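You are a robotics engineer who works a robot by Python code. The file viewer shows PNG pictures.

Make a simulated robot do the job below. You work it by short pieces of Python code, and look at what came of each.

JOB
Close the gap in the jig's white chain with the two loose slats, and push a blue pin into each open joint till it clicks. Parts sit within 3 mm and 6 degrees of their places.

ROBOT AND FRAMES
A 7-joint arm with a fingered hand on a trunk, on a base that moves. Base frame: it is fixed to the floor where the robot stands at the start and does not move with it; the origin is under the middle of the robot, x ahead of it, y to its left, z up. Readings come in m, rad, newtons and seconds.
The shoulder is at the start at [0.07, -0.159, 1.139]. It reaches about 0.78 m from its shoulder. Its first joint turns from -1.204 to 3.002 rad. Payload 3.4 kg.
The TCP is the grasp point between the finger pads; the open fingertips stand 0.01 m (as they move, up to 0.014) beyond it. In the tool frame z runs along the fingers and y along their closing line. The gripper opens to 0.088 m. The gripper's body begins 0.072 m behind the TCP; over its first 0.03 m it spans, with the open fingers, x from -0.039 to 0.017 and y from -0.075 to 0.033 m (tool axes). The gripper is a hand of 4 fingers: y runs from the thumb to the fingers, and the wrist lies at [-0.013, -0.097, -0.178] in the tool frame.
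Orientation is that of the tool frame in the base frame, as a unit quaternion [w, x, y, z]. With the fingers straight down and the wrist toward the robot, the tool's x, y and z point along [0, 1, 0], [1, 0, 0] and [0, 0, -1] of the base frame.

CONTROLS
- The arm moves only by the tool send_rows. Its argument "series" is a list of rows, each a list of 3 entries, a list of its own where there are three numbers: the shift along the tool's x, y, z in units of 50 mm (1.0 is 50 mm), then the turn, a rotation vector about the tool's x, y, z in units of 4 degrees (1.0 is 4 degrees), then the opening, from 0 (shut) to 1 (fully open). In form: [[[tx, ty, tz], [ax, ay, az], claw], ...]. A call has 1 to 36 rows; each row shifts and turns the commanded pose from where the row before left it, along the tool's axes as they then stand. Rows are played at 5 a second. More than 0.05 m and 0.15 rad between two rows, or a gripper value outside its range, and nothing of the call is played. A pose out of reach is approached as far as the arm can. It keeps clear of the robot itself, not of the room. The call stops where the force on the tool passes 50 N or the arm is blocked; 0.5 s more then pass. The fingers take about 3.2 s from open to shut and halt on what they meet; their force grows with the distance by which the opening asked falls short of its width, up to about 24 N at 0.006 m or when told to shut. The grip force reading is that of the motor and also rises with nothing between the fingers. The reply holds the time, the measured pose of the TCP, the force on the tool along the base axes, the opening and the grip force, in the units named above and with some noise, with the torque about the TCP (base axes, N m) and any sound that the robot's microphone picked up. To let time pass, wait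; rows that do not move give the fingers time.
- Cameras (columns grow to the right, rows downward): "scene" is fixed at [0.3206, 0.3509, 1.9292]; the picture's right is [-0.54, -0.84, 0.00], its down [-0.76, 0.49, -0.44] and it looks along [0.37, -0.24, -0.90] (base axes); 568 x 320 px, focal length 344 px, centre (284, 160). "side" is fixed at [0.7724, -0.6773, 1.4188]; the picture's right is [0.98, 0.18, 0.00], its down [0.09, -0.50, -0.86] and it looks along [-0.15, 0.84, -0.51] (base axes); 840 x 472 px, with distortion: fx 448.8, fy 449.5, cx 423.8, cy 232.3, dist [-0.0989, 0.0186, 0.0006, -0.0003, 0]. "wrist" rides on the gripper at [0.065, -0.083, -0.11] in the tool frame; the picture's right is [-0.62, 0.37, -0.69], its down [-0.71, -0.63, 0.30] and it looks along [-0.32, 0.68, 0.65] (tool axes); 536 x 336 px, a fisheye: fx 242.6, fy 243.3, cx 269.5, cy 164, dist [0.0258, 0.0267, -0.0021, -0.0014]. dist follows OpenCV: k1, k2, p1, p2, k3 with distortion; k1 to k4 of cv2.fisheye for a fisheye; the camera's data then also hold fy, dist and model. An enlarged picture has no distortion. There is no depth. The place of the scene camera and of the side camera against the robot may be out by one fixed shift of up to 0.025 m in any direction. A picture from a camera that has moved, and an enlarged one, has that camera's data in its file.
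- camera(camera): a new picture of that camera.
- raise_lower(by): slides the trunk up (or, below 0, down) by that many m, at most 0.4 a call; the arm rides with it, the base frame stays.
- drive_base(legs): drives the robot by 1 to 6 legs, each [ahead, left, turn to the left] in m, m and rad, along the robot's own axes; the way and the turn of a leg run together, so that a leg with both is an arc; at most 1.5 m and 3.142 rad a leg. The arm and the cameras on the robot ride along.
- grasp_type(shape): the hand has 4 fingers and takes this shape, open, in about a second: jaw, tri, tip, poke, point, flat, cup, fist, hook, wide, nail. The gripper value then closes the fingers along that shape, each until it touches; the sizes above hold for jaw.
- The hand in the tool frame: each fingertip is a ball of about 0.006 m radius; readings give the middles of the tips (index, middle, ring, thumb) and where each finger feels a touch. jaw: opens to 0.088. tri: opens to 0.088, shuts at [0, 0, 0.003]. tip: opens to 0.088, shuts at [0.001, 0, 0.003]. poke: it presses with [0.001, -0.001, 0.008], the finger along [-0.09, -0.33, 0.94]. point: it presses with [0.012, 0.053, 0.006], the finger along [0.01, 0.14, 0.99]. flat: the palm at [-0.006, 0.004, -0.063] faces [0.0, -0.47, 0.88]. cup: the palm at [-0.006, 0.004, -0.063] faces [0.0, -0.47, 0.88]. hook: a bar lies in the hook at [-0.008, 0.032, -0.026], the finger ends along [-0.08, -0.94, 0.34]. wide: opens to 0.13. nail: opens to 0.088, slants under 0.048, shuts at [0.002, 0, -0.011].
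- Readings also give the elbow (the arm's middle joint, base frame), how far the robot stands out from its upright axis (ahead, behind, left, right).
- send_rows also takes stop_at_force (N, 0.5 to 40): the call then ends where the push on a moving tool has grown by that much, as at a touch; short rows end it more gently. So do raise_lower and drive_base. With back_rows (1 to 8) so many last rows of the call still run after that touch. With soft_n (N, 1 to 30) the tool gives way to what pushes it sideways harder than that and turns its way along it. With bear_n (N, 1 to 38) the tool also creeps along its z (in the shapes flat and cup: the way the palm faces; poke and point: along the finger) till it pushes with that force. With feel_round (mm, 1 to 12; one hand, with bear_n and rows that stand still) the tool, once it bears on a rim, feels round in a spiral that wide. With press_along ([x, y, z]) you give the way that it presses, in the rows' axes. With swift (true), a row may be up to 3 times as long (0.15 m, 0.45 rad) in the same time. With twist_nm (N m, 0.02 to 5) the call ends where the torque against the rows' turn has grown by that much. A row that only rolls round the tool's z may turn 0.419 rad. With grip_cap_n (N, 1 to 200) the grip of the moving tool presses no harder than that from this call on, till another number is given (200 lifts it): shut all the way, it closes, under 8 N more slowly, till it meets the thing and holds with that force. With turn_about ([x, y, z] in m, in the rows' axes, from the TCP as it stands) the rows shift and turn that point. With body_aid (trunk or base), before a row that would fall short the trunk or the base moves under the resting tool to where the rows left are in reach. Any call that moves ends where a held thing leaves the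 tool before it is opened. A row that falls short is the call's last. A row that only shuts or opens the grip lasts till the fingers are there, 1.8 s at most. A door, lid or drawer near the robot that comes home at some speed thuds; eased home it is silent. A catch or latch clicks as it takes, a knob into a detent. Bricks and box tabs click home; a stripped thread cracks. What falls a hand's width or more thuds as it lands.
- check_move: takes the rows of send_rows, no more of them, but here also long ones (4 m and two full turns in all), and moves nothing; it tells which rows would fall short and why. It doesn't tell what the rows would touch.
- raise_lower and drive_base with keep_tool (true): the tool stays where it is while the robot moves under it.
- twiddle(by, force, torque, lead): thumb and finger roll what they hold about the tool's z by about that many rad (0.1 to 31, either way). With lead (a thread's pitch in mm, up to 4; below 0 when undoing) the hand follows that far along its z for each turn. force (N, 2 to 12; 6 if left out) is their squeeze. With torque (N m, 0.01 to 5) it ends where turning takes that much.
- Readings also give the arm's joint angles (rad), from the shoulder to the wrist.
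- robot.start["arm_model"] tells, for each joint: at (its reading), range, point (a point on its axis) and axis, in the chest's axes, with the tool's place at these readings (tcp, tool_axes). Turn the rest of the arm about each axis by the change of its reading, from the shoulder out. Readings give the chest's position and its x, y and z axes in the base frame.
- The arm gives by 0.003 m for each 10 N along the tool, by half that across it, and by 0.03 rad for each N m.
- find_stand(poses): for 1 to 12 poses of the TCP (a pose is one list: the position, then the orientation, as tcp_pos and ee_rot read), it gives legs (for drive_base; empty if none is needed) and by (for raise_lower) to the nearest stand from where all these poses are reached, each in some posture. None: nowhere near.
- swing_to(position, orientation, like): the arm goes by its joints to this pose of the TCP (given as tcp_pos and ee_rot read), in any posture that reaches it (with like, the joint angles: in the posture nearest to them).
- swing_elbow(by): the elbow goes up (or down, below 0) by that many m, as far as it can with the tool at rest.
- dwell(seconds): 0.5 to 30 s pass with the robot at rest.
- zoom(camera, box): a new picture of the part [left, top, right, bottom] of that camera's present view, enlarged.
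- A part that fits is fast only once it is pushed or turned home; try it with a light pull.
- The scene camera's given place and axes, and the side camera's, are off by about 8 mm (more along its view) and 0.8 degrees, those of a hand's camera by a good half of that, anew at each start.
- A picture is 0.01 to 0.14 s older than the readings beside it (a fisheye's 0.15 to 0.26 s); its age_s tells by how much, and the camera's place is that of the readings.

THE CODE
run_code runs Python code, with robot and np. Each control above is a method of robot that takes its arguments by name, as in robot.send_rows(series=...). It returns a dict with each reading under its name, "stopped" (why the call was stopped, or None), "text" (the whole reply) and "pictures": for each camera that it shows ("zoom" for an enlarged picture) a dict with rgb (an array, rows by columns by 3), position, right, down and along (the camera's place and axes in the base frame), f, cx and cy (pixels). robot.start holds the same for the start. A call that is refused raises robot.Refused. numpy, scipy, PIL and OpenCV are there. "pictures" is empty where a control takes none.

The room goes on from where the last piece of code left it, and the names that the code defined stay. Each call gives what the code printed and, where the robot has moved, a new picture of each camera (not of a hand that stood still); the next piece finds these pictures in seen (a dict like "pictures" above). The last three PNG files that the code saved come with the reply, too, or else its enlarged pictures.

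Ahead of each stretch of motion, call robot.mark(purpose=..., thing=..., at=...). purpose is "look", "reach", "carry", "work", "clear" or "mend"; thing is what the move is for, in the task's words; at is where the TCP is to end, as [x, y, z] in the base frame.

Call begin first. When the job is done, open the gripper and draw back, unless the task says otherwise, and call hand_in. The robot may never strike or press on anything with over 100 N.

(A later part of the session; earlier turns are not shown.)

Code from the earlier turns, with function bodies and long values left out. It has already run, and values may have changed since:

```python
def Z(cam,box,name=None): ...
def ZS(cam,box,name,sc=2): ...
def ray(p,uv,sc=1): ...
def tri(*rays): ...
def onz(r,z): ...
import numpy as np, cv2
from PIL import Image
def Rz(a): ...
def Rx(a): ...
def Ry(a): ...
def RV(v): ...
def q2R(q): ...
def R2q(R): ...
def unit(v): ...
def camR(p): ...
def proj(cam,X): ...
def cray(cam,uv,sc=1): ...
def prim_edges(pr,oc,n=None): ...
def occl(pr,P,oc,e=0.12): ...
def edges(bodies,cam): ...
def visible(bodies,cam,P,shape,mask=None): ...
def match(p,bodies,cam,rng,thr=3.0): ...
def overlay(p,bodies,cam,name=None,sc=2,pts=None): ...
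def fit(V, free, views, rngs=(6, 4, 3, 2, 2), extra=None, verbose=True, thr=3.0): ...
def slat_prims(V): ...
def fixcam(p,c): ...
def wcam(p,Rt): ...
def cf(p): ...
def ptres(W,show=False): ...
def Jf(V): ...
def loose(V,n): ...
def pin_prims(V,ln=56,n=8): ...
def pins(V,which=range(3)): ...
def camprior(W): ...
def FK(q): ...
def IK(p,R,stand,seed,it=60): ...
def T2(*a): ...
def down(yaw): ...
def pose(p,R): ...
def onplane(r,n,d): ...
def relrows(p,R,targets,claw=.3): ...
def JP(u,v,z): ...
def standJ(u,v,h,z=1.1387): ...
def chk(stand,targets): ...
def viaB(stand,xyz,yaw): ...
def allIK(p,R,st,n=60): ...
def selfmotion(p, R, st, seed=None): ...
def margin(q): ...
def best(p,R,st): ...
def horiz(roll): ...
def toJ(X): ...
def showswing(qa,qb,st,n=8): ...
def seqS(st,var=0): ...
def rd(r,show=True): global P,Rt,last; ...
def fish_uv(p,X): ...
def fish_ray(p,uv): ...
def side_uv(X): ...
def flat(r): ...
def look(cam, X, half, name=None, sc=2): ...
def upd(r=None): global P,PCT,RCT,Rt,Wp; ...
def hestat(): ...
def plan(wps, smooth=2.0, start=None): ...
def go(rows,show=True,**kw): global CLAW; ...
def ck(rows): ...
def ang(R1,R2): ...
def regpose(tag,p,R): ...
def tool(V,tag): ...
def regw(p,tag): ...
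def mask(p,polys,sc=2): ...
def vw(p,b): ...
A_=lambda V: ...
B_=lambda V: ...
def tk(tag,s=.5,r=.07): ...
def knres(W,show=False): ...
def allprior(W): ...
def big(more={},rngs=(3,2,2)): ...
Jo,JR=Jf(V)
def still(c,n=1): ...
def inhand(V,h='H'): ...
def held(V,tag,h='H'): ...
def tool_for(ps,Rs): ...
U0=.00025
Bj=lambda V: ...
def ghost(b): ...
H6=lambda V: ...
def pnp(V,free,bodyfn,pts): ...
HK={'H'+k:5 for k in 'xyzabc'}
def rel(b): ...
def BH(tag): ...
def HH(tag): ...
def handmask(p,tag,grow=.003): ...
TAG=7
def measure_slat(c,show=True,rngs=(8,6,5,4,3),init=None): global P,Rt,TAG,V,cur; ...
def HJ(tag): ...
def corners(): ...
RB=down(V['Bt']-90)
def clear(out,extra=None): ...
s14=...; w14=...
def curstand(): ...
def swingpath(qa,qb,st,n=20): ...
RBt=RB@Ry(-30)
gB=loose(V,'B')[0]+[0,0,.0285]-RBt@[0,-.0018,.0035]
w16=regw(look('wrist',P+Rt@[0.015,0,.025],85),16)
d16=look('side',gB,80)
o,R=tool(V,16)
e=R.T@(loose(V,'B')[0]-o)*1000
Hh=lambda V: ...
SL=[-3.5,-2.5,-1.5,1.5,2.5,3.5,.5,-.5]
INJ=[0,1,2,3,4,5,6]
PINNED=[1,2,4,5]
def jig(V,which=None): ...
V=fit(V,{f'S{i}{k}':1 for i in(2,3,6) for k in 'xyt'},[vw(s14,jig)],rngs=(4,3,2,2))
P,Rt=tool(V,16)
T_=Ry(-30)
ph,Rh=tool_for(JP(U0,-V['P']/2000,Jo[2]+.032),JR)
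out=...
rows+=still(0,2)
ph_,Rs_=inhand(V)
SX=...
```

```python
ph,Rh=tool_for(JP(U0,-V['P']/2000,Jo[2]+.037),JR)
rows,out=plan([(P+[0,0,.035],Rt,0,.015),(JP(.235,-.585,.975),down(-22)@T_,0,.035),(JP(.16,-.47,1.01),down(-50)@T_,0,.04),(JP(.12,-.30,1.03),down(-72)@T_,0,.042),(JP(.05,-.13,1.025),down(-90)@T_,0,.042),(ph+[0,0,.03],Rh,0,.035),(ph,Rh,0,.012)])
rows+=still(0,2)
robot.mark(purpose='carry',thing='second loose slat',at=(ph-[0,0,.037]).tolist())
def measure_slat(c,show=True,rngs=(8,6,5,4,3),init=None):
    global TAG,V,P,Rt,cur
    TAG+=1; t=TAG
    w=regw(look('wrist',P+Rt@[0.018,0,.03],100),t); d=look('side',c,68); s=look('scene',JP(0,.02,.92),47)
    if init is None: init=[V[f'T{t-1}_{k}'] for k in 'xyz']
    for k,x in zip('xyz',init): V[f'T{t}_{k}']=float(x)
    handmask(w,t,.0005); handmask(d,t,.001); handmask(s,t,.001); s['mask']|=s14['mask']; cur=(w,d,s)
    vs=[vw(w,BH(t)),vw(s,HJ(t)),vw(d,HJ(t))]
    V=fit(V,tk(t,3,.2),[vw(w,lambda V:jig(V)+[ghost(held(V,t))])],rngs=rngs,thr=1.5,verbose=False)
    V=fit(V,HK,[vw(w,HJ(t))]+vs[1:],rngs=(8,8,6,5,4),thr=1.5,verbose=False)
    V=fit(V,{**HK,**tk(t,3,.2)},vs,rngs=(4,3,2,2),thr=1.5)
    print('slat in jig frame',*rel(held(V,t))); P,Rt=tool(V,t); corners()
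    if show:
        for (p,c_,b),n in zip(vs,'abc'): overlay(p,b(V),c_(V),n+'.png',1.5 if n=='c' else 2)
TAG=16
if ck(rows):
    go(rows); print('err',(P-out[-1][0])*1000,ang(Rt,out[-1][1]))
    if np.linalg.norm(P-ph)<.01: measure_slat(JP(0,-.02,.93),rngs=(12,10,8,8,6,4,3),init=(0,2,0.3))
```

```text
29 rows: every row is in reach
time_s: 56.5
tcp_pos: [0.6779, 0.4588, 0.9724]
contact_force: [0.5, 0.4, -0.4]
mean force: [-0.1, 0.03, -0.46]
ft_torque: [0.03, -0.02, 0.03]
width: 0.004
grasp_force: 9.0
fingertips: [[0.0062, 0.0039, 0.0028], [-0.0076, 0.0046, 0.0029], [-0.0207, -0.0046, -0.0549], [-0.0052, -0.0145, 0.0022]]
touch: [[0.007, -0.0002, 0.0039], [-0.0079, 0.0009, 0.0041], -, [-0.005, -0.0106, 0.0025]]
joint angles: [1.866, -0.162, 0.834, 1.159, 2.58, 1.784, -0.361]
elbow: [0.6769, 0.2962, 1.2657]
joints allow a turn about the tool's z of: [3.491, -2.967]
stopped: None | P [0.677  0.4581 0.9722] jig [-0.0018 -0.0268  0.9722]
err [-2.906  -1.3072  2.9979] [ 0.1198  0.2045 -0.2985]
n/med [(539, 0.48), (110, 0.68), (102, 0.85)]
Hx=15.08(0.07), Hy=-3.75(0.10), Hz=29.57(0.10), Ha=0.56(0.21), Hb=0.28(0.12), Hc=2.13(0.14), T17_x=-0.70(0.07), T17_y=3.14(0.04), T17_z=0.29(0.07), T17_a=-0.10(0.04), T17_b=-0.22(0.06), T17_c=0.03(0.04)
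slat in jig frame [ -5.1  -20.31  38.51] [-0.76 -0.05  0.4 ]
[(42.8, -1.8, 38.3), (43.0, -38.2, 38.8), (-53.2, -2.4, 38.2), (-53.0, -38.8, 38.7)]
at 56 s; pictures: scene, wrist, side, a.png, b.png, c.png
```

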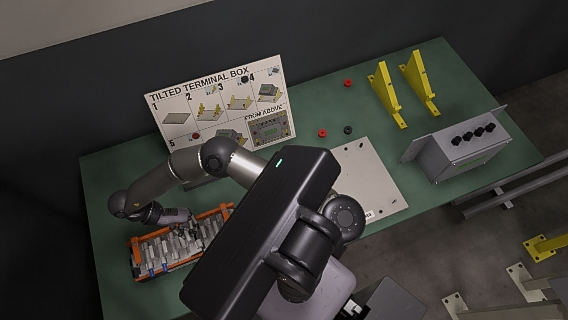

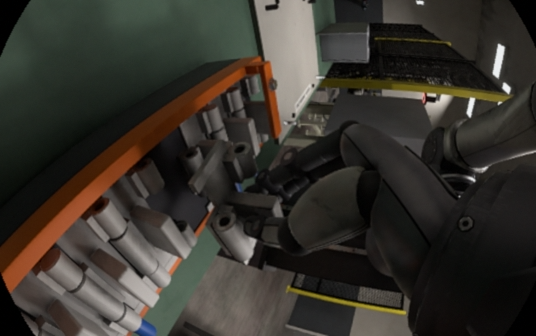

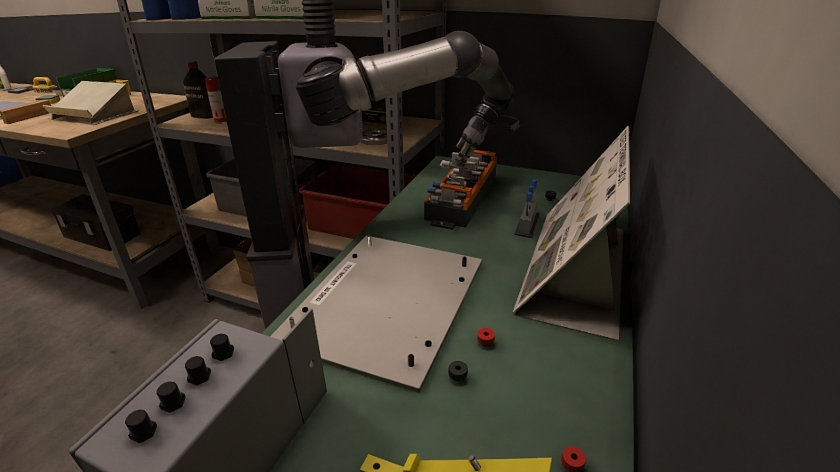

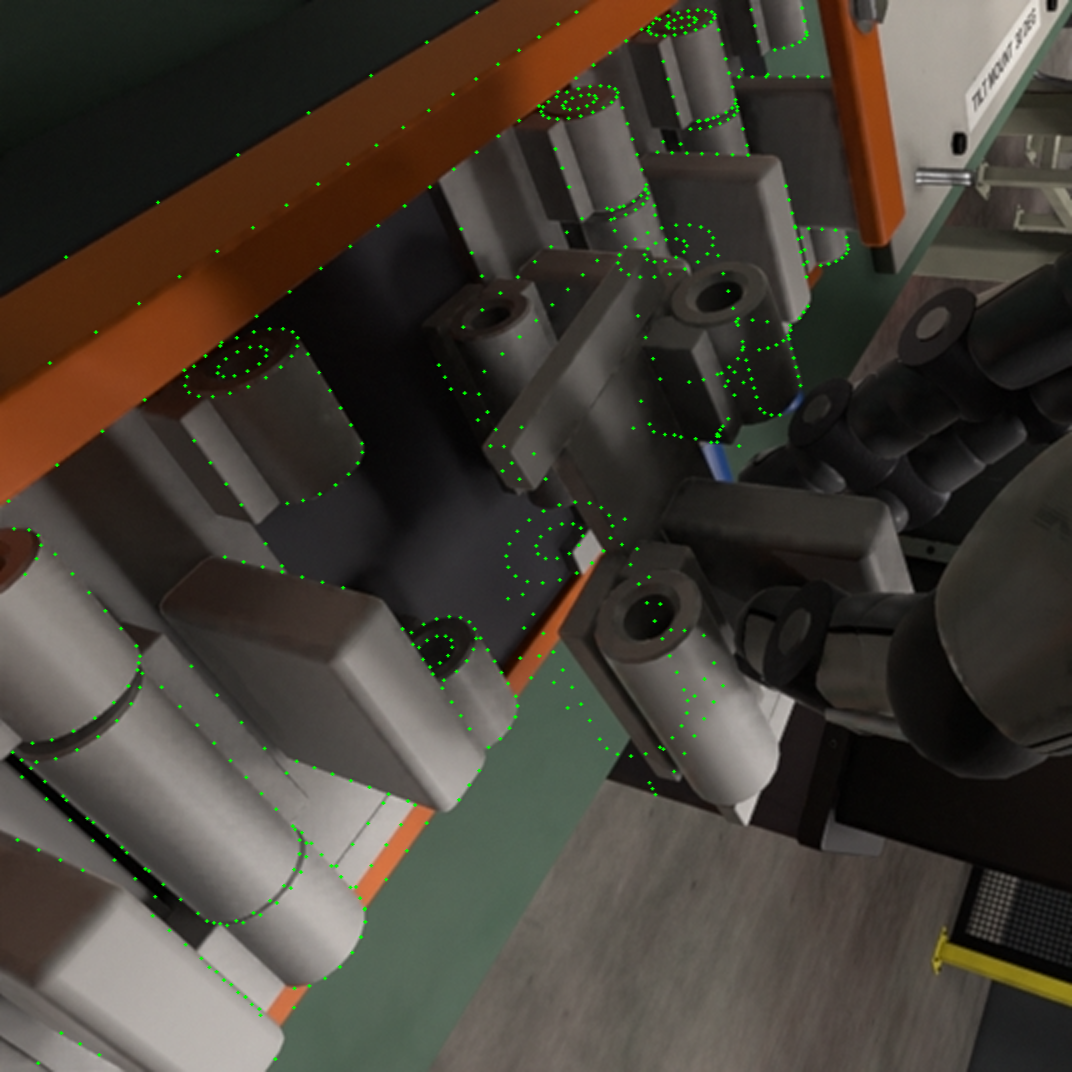

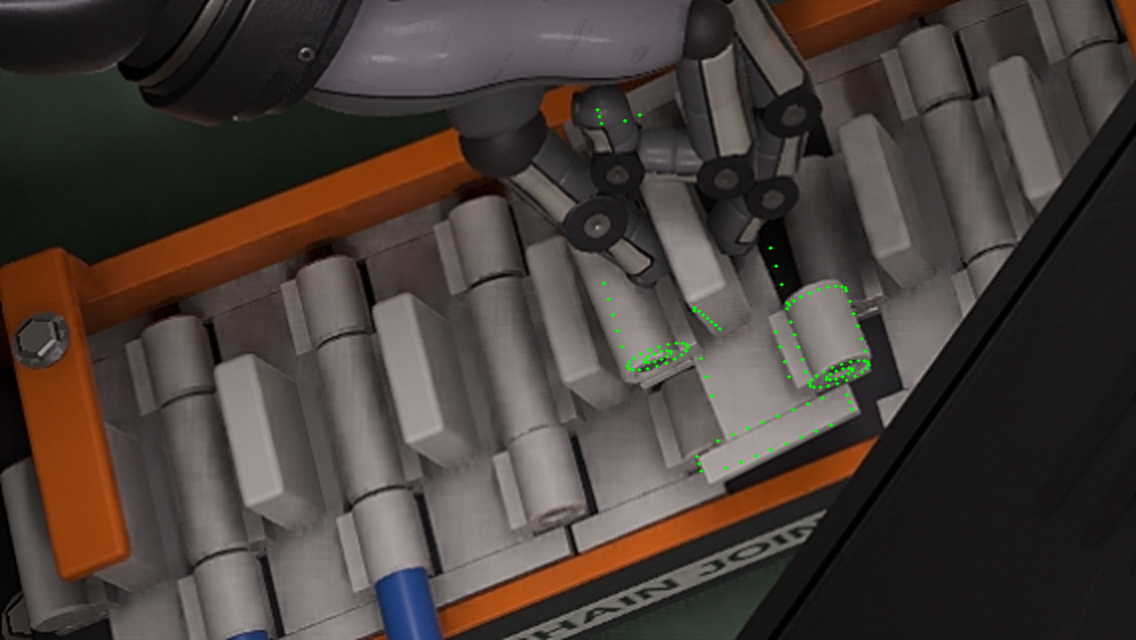

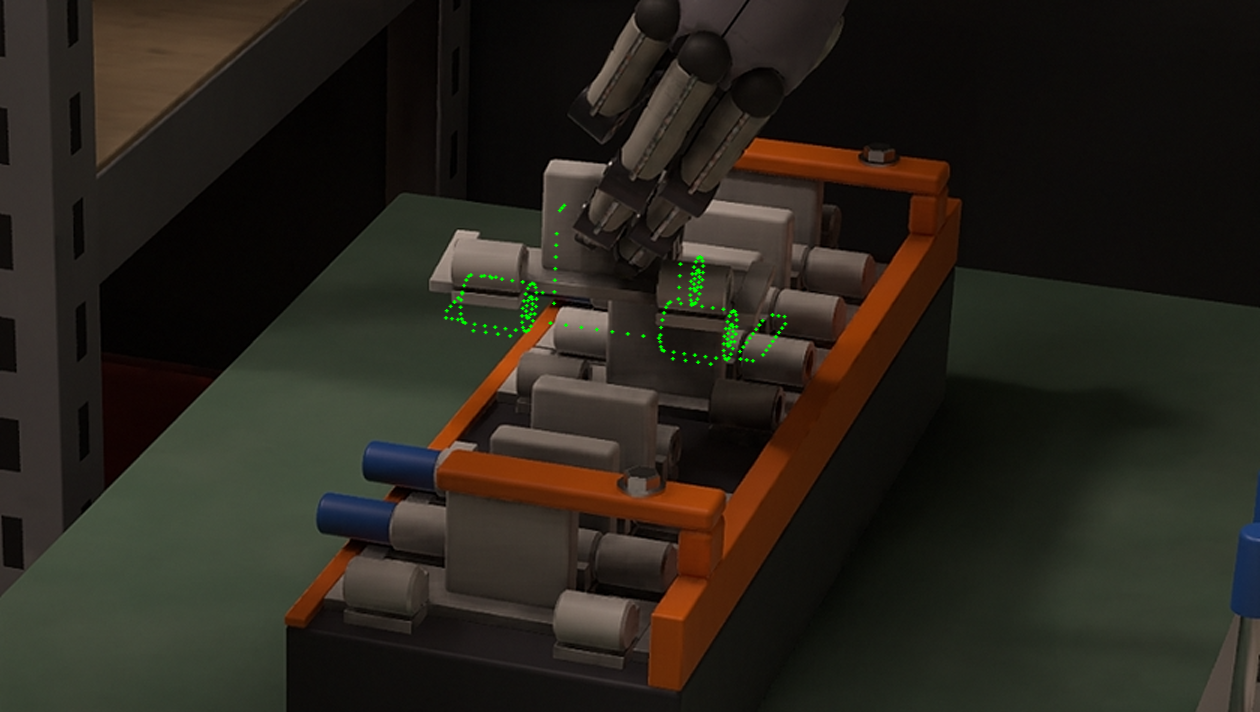

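```python
w,d,s=cur; t=TAG
V=pnp(V,{k:30 for k in HK},lambda V:held(V,t),[(w,(19,19,11.2),(648,614),2),(w,(39.5,-19,11.2),(718,294),2),(w,(-48,18.2,4),(746,823),2),(s,(-48,18.2,4),(708,484),2),(s,(-48,-18.2,4),(858,411),2),(d,(-48,-18.2,4),(429,281),1.5)])
vs=[vw(w,BH(t)),vw(s,HJ(t)),vw(d,HJ(t))]
V=fit(V,{**HK,**tk(t,3,.2)},vs,rngs=(6,5,4,3,2,2),thr=1.5); print(*rel(held(V,t))); P,Rt=tool(V,t); corners()
def tips_in_slat():
    p,R=inhand(V); print('tips in slat',[((np.array(x)-p)@R*1000).round(1) for x in last['fingertips']])
tips_in_slat()
overlay(w,BH(t)(V),cf(w)(V),'a.png'); overlay(d,HJ(t)(V),cf(d)(V),'c.png',1.5); _=look('wrist',P+Rt@[0,0,.0],45)
def bright(p,name,g=.55,sc=2): Image.fromarray(cv2.resize((255*(p['rgb']/255.)**g).astype(np.uint8),None,fx=sc,fy=sc,interpolation=cv2.INTER_CUBIC)).save(name)
bright(_,'b.png')
```

```text
n/med []
Hx=4.77(0.18), Hy=-5.92(0.22), Hz=21.14(0.25), Ha=0.46(0.50), Hb=-0.32(0.28), Hc=-4.70(0.34)
[-0.  -0.3  0.1  0.1  0.1  0.3  0.2  0.8 -0.2 -0.6  0.3  0.2]
n/med [(652, 0.48), (130, 0.49), (165, 0.5)]
Hx=4.45(0.05), Hy=-5.66(0.07), Hz=21.07(0.08), Ha=0.05(0.15), Hb=-0.73(0.10), Hc=-4.74(0.09), T17_x=-0.61(0.06), T17_y=3.10(0.04), T17_z=0.38(0.07), T17_a=-0.06(0.04), T17_b=-0.24(0.06), T17_c=0.02(0.04)
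[ -9.99 -18.58  51.29] [2.28 1.02 6.58]
[(35.6, 5.0, 51.3), (39.8, -31.1, 49.8), (-59.7, -6.0, 52.8), (-55.6, -42.2, 51.3)]
tips in slat [array([ 9.8, -9.6, 15.5]), array([-2.3, -9.2, 22.2]), array([15.2,  1.1, 78.6]), array([ 1.5,  9.6, 20.8])]
at 56 s; pictures: a.png, c.png, b.png
```

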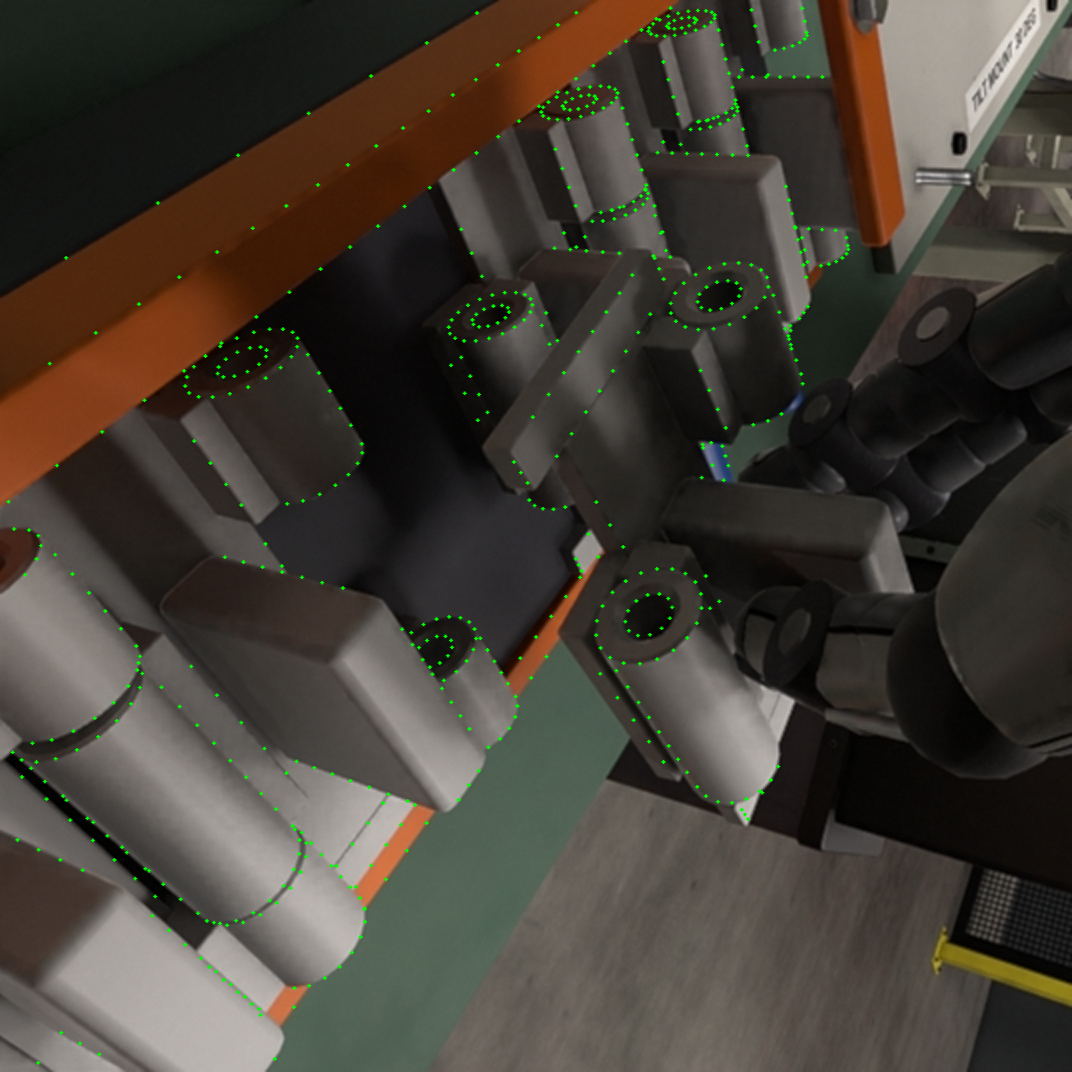

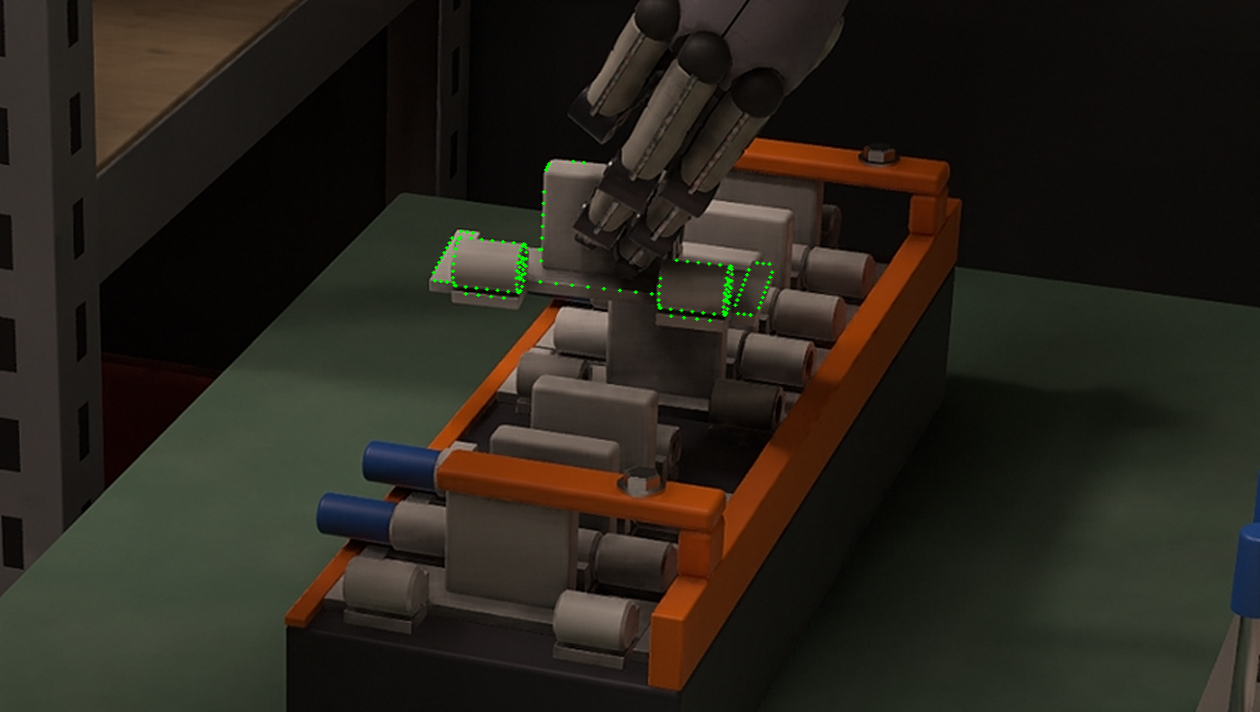

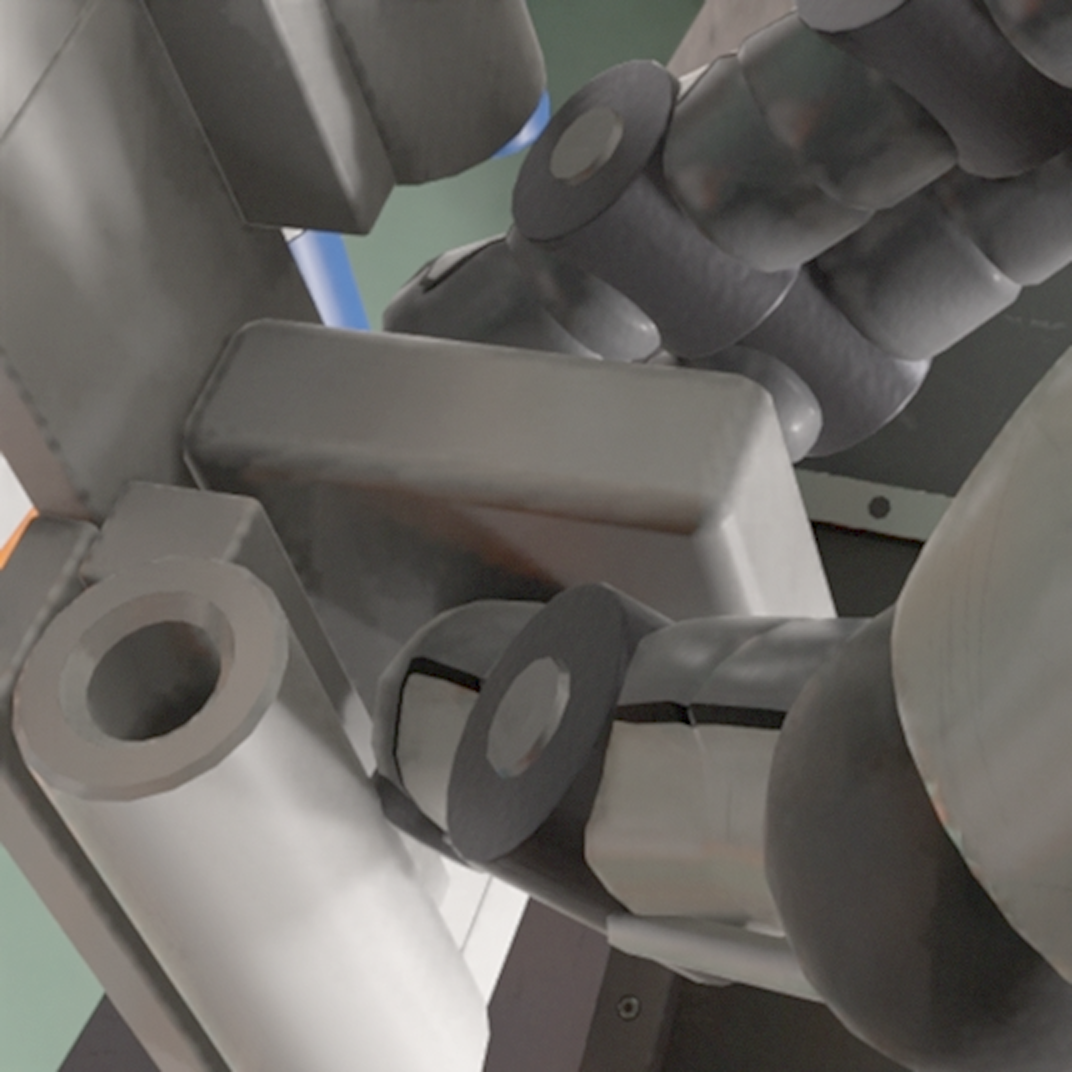

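```python
VB=-V['P']/2000+.0002
p1,R1=tool_for(JP(0.0,VB,Jo[2]+.0238),JR@Rz(.3))
rows,out=plan([(p1+[0,0,.014],R1,0,.005,.04),(p1,R1,0,.005)]); rows+=still(0,2)
if ck(rows): go(rows); measure_slat(JP(0,-.02,.93)); tips_in_slat()
```

```text
10 rows: every row is in reach
time_s: 58.5
tcp_pos: [0.6881, 0.4574, 0.9434]
contact_force: [0.6, 0.3, -1.2]
mean force: [0.32, 0.35, -0.82]
ft_torque: [0.01, 0.0, -0.02]
width: 0.004
grasp_force: 8.9
fingertips: [[0.0062, 0.0039, 0.0028], [-0.0076, 0.0046, 0.0029], [-0.0207, -0.0046, -0.0549], [-0.0052, -0.0145, 0.0022]]
touch: [[0.0064, -0.0013, 0.0025], [-0.0075, 0.0008, 0.003], -, [-0.0054, -0.0112, 0.0022]]
joint angles: [1.749, -0.155, 0.845, 1.056, 2.536, 1.799, -0.281]
elbow: [0.6838, 0.2952, 1.2352]
joints allow a turn about the tool's z of: [3.491, -2.967]
stopped: None | P [0.6871 0.4581 0.9418] jig [ 0.0081 -0.025   0.9418]
n/med [(494, 0.41), (133, 0.49), (159, 0.49)]
Hx=4.78(0.06), Hy=-6.29(0.07), Hz=20.82(0.08), Ha=0.81(0.14), Hb=-0.31(0.09), Hc=-4.59(0.09), T18_x=-1.78(0.07), T18_y=1.82(0.03), T18_z=2.49(0.06), T18_a=0.05(0.04), T18_b=-0.12(0.06), T18_c=0.04(0.04)
slat in jig frame [  0.38 -17.71  22.73] [ 0.66 -0.42  0.09]
[(48.4, 0.6, 23.3), (48.4, -35.8, 22.9), (-47.6, 0.4, 22.6), (-47.6, -36.0, 22.2)]
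tips in slat [array([  9.5, -10. ,  15.5]), array([-2.5, -9.6, 22.2]), array([15.4,  1.4, 78.4]), array([ 1.1,  9.2, 20.7])]
at 59 s; pictures: scene, wrist, side, a.png, b.png, c.png
```

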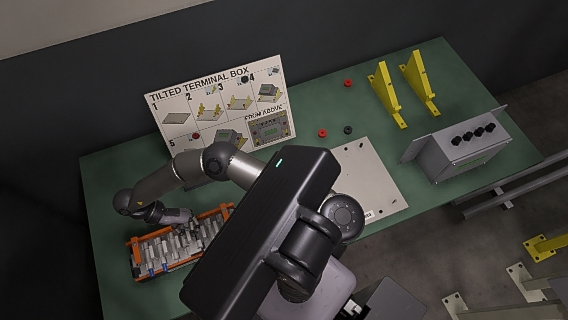

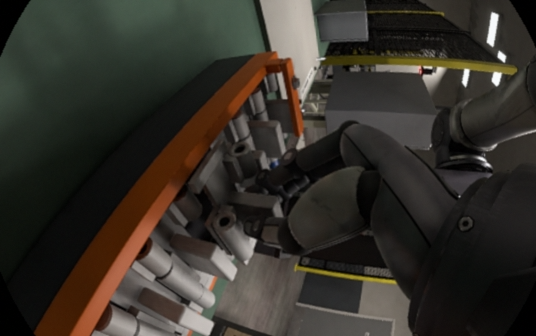

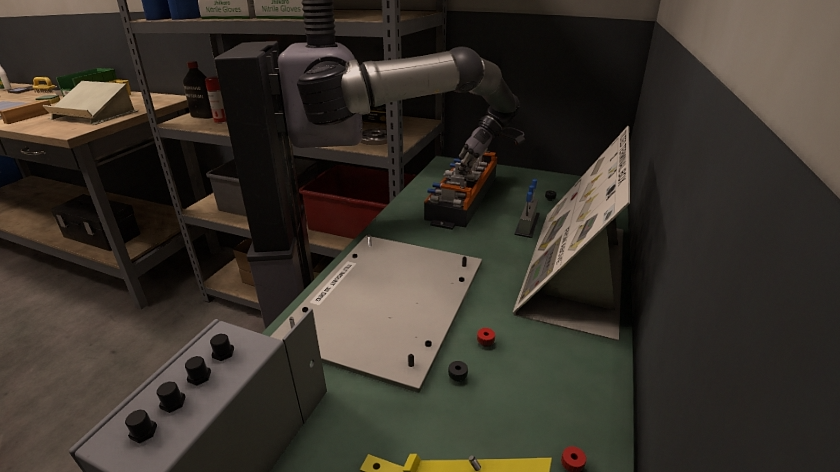

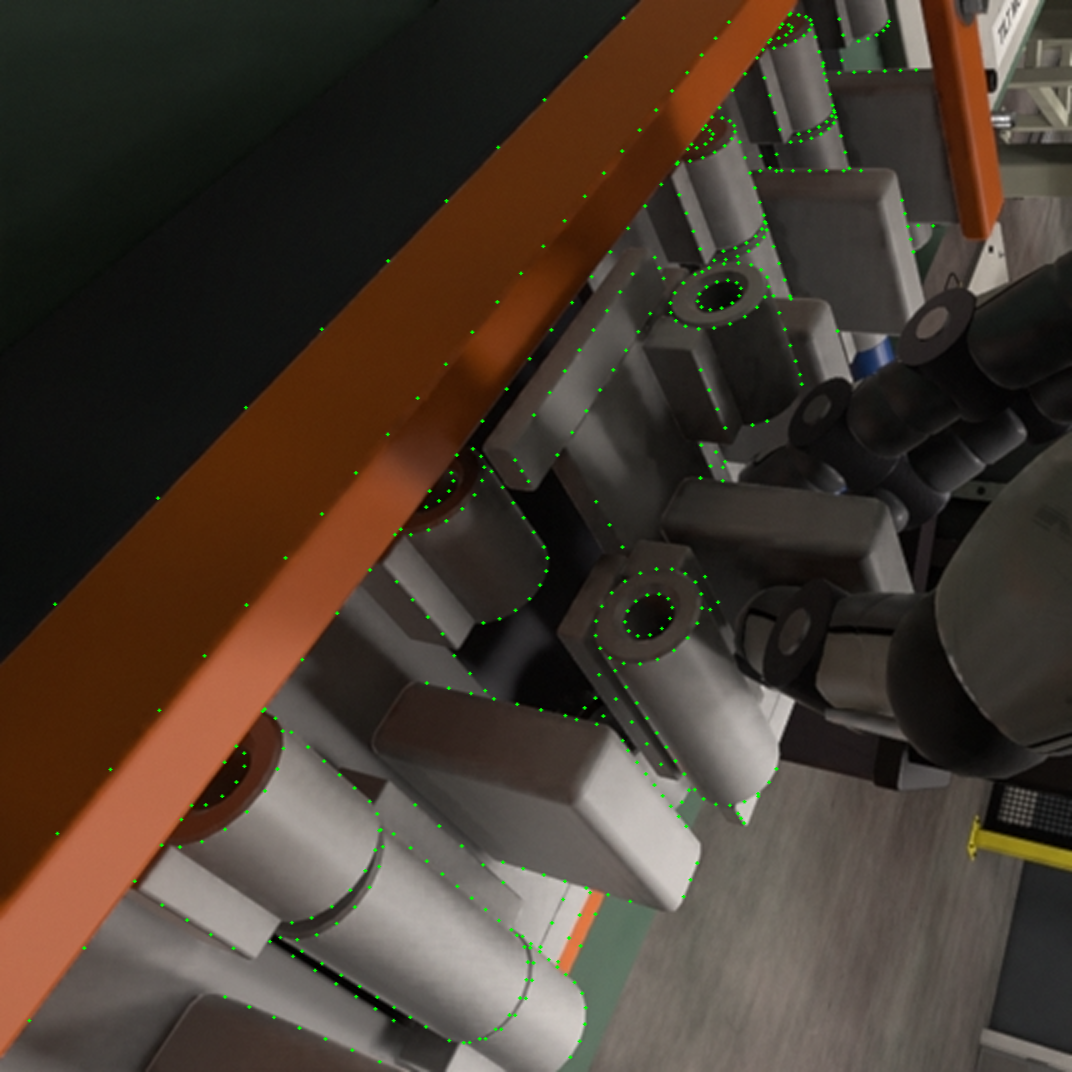

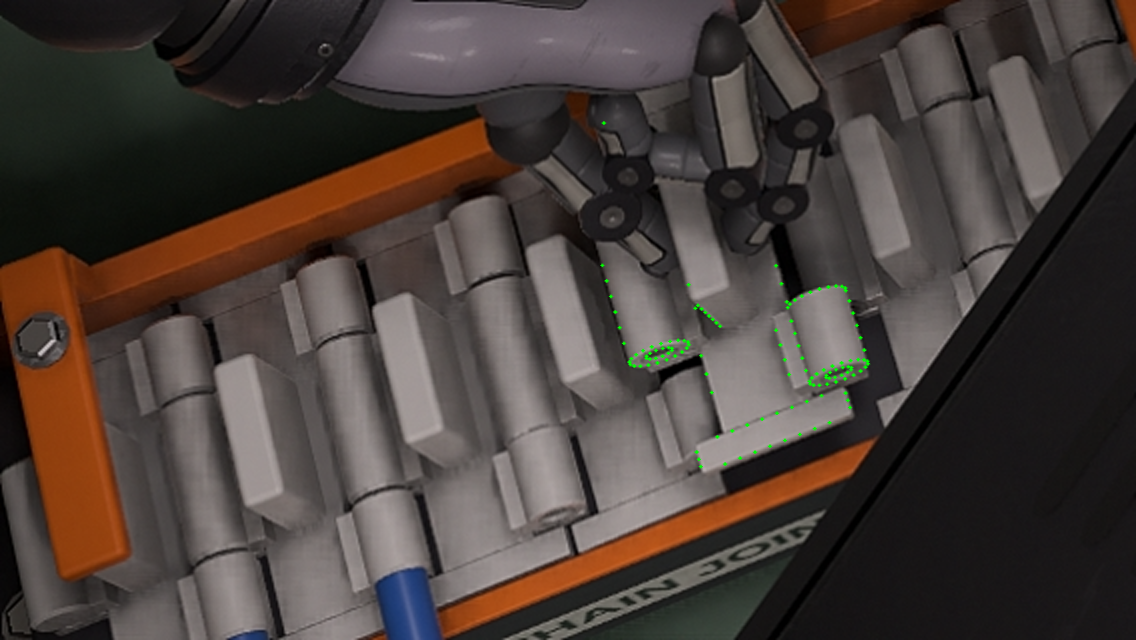

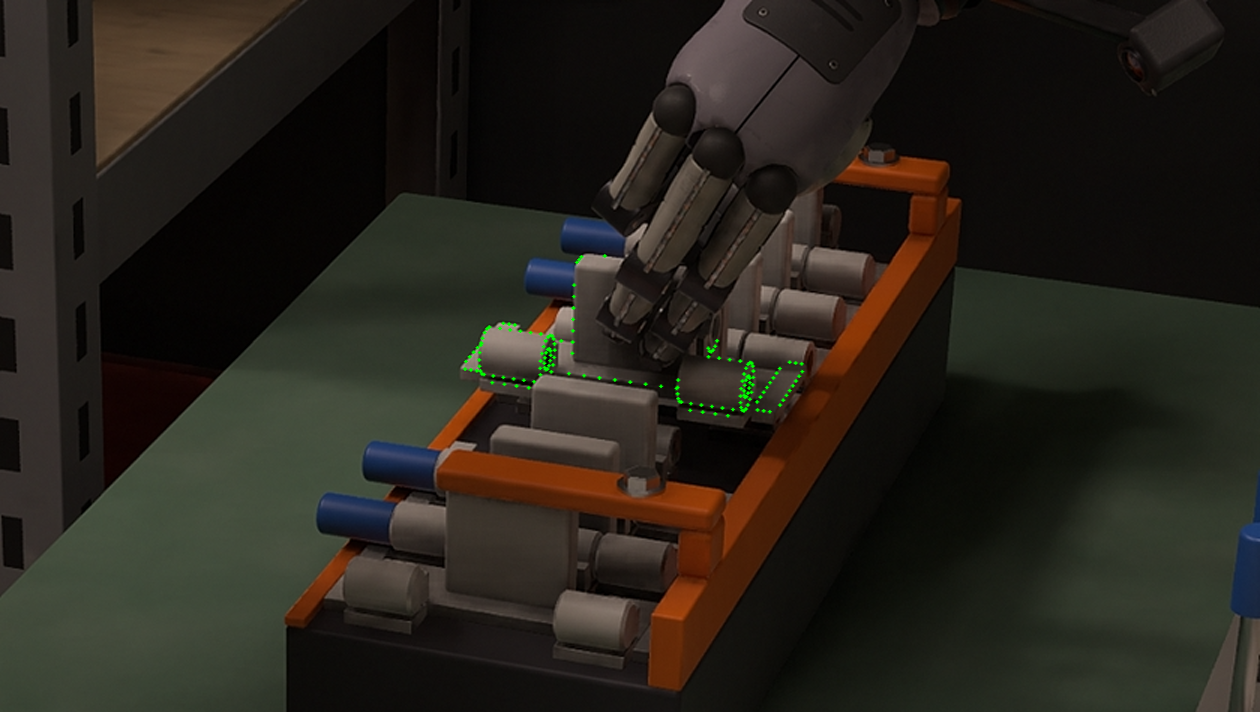

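```python
p1,R1=tool_for(JP(0.0003,-.0187,Jo[2]+.020),JR@Rx(.3))
rows,out=plan([(p1,R1,0,.003,.02),(p1-[0,0,.0115],R1,0,.003)],smooth=1.); rows+=still(0,3)
go(rows,stop_at_force=4); measure_slat(JP(0,-.02,.93)); tips_in_slat()
```

```text
time_s: 60.8
tcp_pos: [0.6856, 0.4568, 0.9313]
contact_force: [0.2, 0.8, -0.3]
mean force: [0.31, 0.14, -0.35]
ft_torque: [0.02, -0.01, -0.01]
width: 0.0046
grasp_force: 9.1
fingertips: [[0.0072, 0.003, 0.0036], [-0.0081, 0.0046, 0.003], [-0.0207, -0.0046, -0.0549], [-0.0052, -0.0145, 0.0022]]
touch: [[0.0062, -0.0003, 0.0032], [-0.0076, 0.0014, 0.0031], -, [-0.0048, -0.0098, 0.0021]]
joint angles: [1.712, -0.168, 0.833, 1.031, 2.524, 1.794, -0.288]
elbow: [0.686, 0.2985, 1.2241]
joints allow a turn about the tool's z of: [3.491, -2.967]
stopped: None | P [0.6864 0.4563 0.929 ] jig [ 0.0078 -0.0268  0.929 ]
n/med [(396, 0.5), (122, 0.54), (110, 0.49)]
Hx=5.37(0.08), Hy=-5.88(0.09), Hz=20.42(0.09), Ha=-0.58(0.17), Hb=0.99(0.12), Hc=-5.01(0.11), T19_x=-2.55(0.08), T19_y=3.37(0.03), T19_z=1.28(0.06), T19_a=-0.15(0.04), T19_b=0.27(0.07), T19_c=0.24(0.05)
slat in jig frame [ -0.51 -18.85   8.75] [-1.02 -1.05  1.3 ]
[(47.1, 0.4, 9.3), (47.9, -35.9, 9.9), (-48.9, -1.8, 7.6), (-48.1, -38.1, 8.2)]
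tips in slat [array([ 9.5, -9.2, 13.8]), array([-3.4, -9.5, 22.2]), array([16.4,  0.2, 78. ]), array([ 1. ,  9.3, 20.7])]
at 61 s; pictures: scene, wrist, side, a.png, b.png, c.png
```

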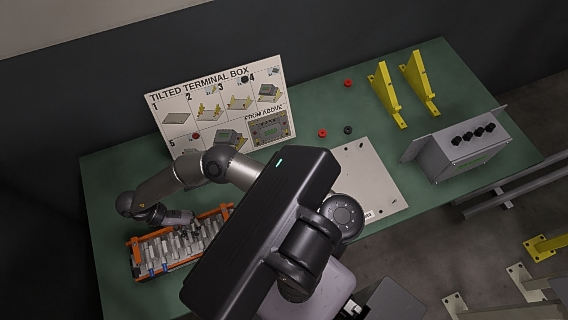

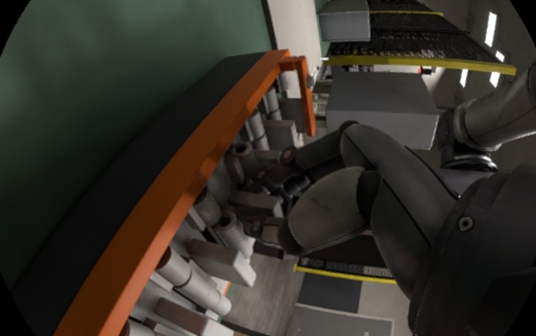

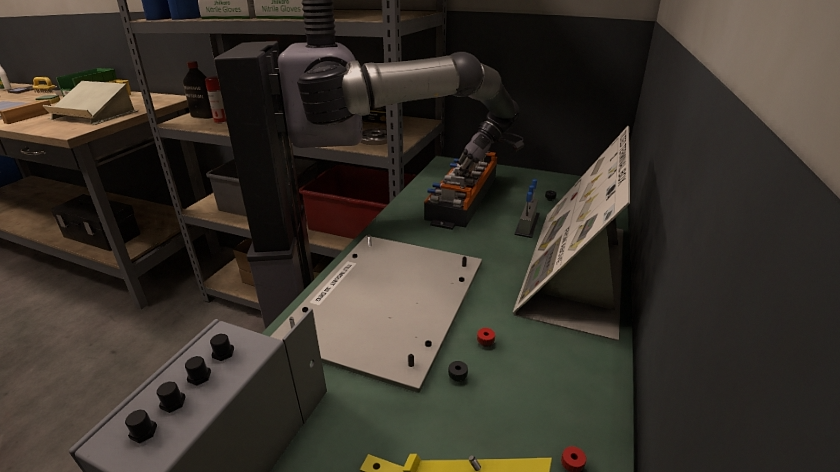

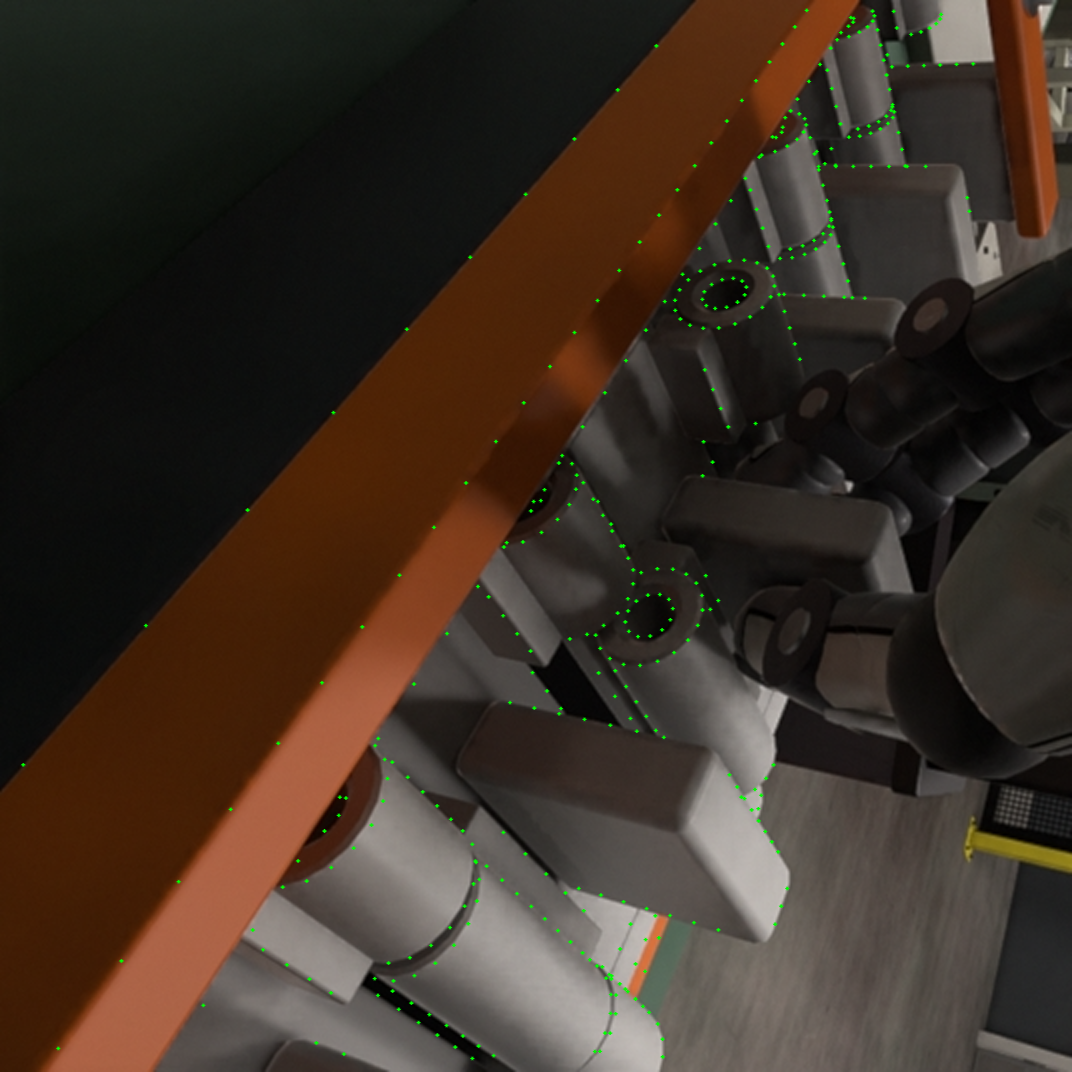

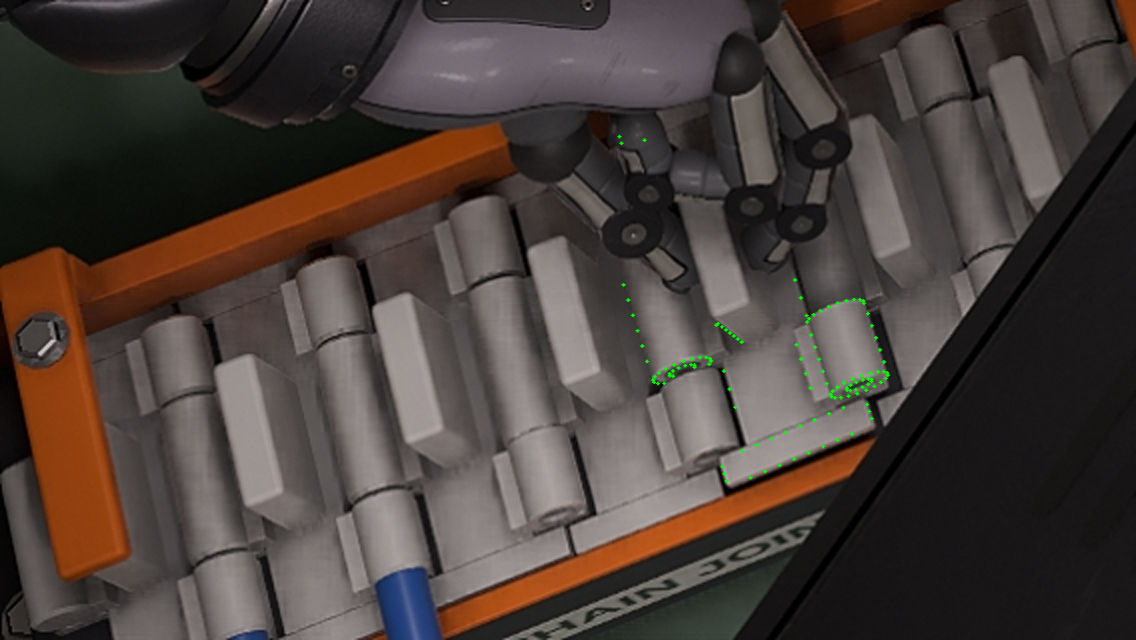

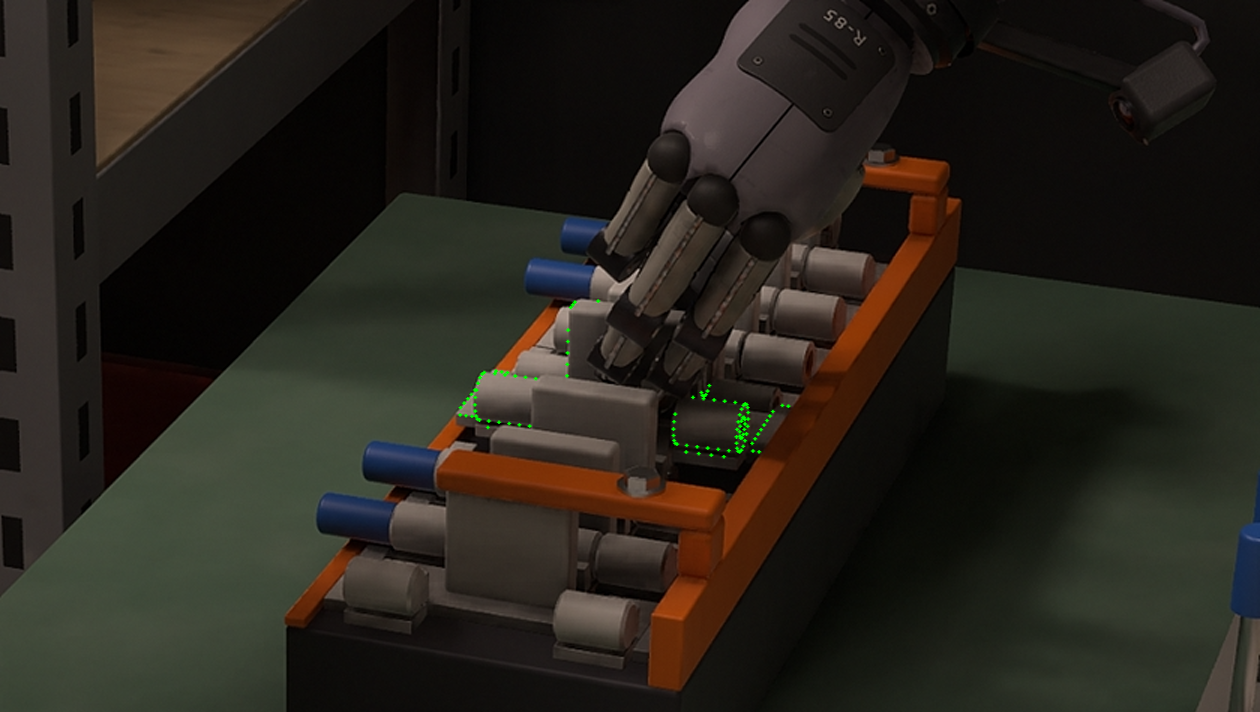

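```python
p1,R1=tool_for(JP(0.0007,-.0189,Jo[2]+.0075),JR@Rz(.5)@Ry(-.7)@Rx(-.4))
rows,out=plan([(p1,R1,0,.0015,.02),(p1-[0,0,.007],R1,0,.0012)],smooth=1.); rows+=still(0,3)
go(rows,stop_at_force=3); measure_slat(JP(0,-.02,.93)); tips_in_slat()
```

```text
time_s: 62.7
tcp_pos: [0.6877, 0.4563, 0.9254]
contact_force: [-2.7, 1.1, -0.6]
ft_torque: [0.01, -0.01, -0.04]
width: 0.0051
grasp_force: 9.3
fingertips: [[0.0072, 0.003, 0.0036], [-0.0081, 0.0046, 0.003], [-0.0207, -0.0046, -0.0549], [-0.0052, -0.0145, 0.0022]]
touch: [[0.0081, 0.0013, 0.003], [-0.0086, 0.0, 0.0031], -, [-0.0048, -0.0111, 0.0018]]
joint angles: [1.703, -0.152, 0.833, 1.031, 2.524, 1.777, -0.29]
elbow: [0.686, 0.2949, 1.219]
joints allow a turn about the tool's z of: [3.491, -2.793]
stopped in row 7: the force on the tool changed by as much as was asked; the commanded pose now lies on the row's line, as far along as the tool got
stopped: stopped in row 7: the force on the tool changed by as much as was asked; the commanded pose now lies on the row's line, as far along as the tool got | P [0.6868 0.4554 0.9251] jig [ 0.0083 -0.0277  0.9251]
n/med [(363, 0.47), (125, 0.51), (104, 0.27)]
Hx=4.56(0.08), Hy=-6.36(0.09), Hz=20.54(0.11), Ha=-0.42(0.18), Hb=-0.95(0.13), Hc=-4.83(0.12), T20_x=-1.22(0.10), T20_y=2.64(0.03), T20_z=0.88(0.07), T20_a=-0.14(0.04), T20_b=0.02(0.06), T20_c=0.32(0.05)
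slat in jig frame [  0.73 -19.27   4.87] [-0.16  1.09  0.13]
[(48.7, -1.0, 3.9), (48.8, -37.4, 4.0), (-47.3, -1.2, 5.7), (-47.2, -37.6, 5.8)]
tips in slat [array([ 9.8, -9.7, 13.9]), array([ -3.4, -10. ,  21.8]), array([14.5, -0.1, 78.2]), array([ 1. ,  8.8, 20.5])]
at 63 s; pictures: scene, wrist, side, a.png, b.png, c.png
```

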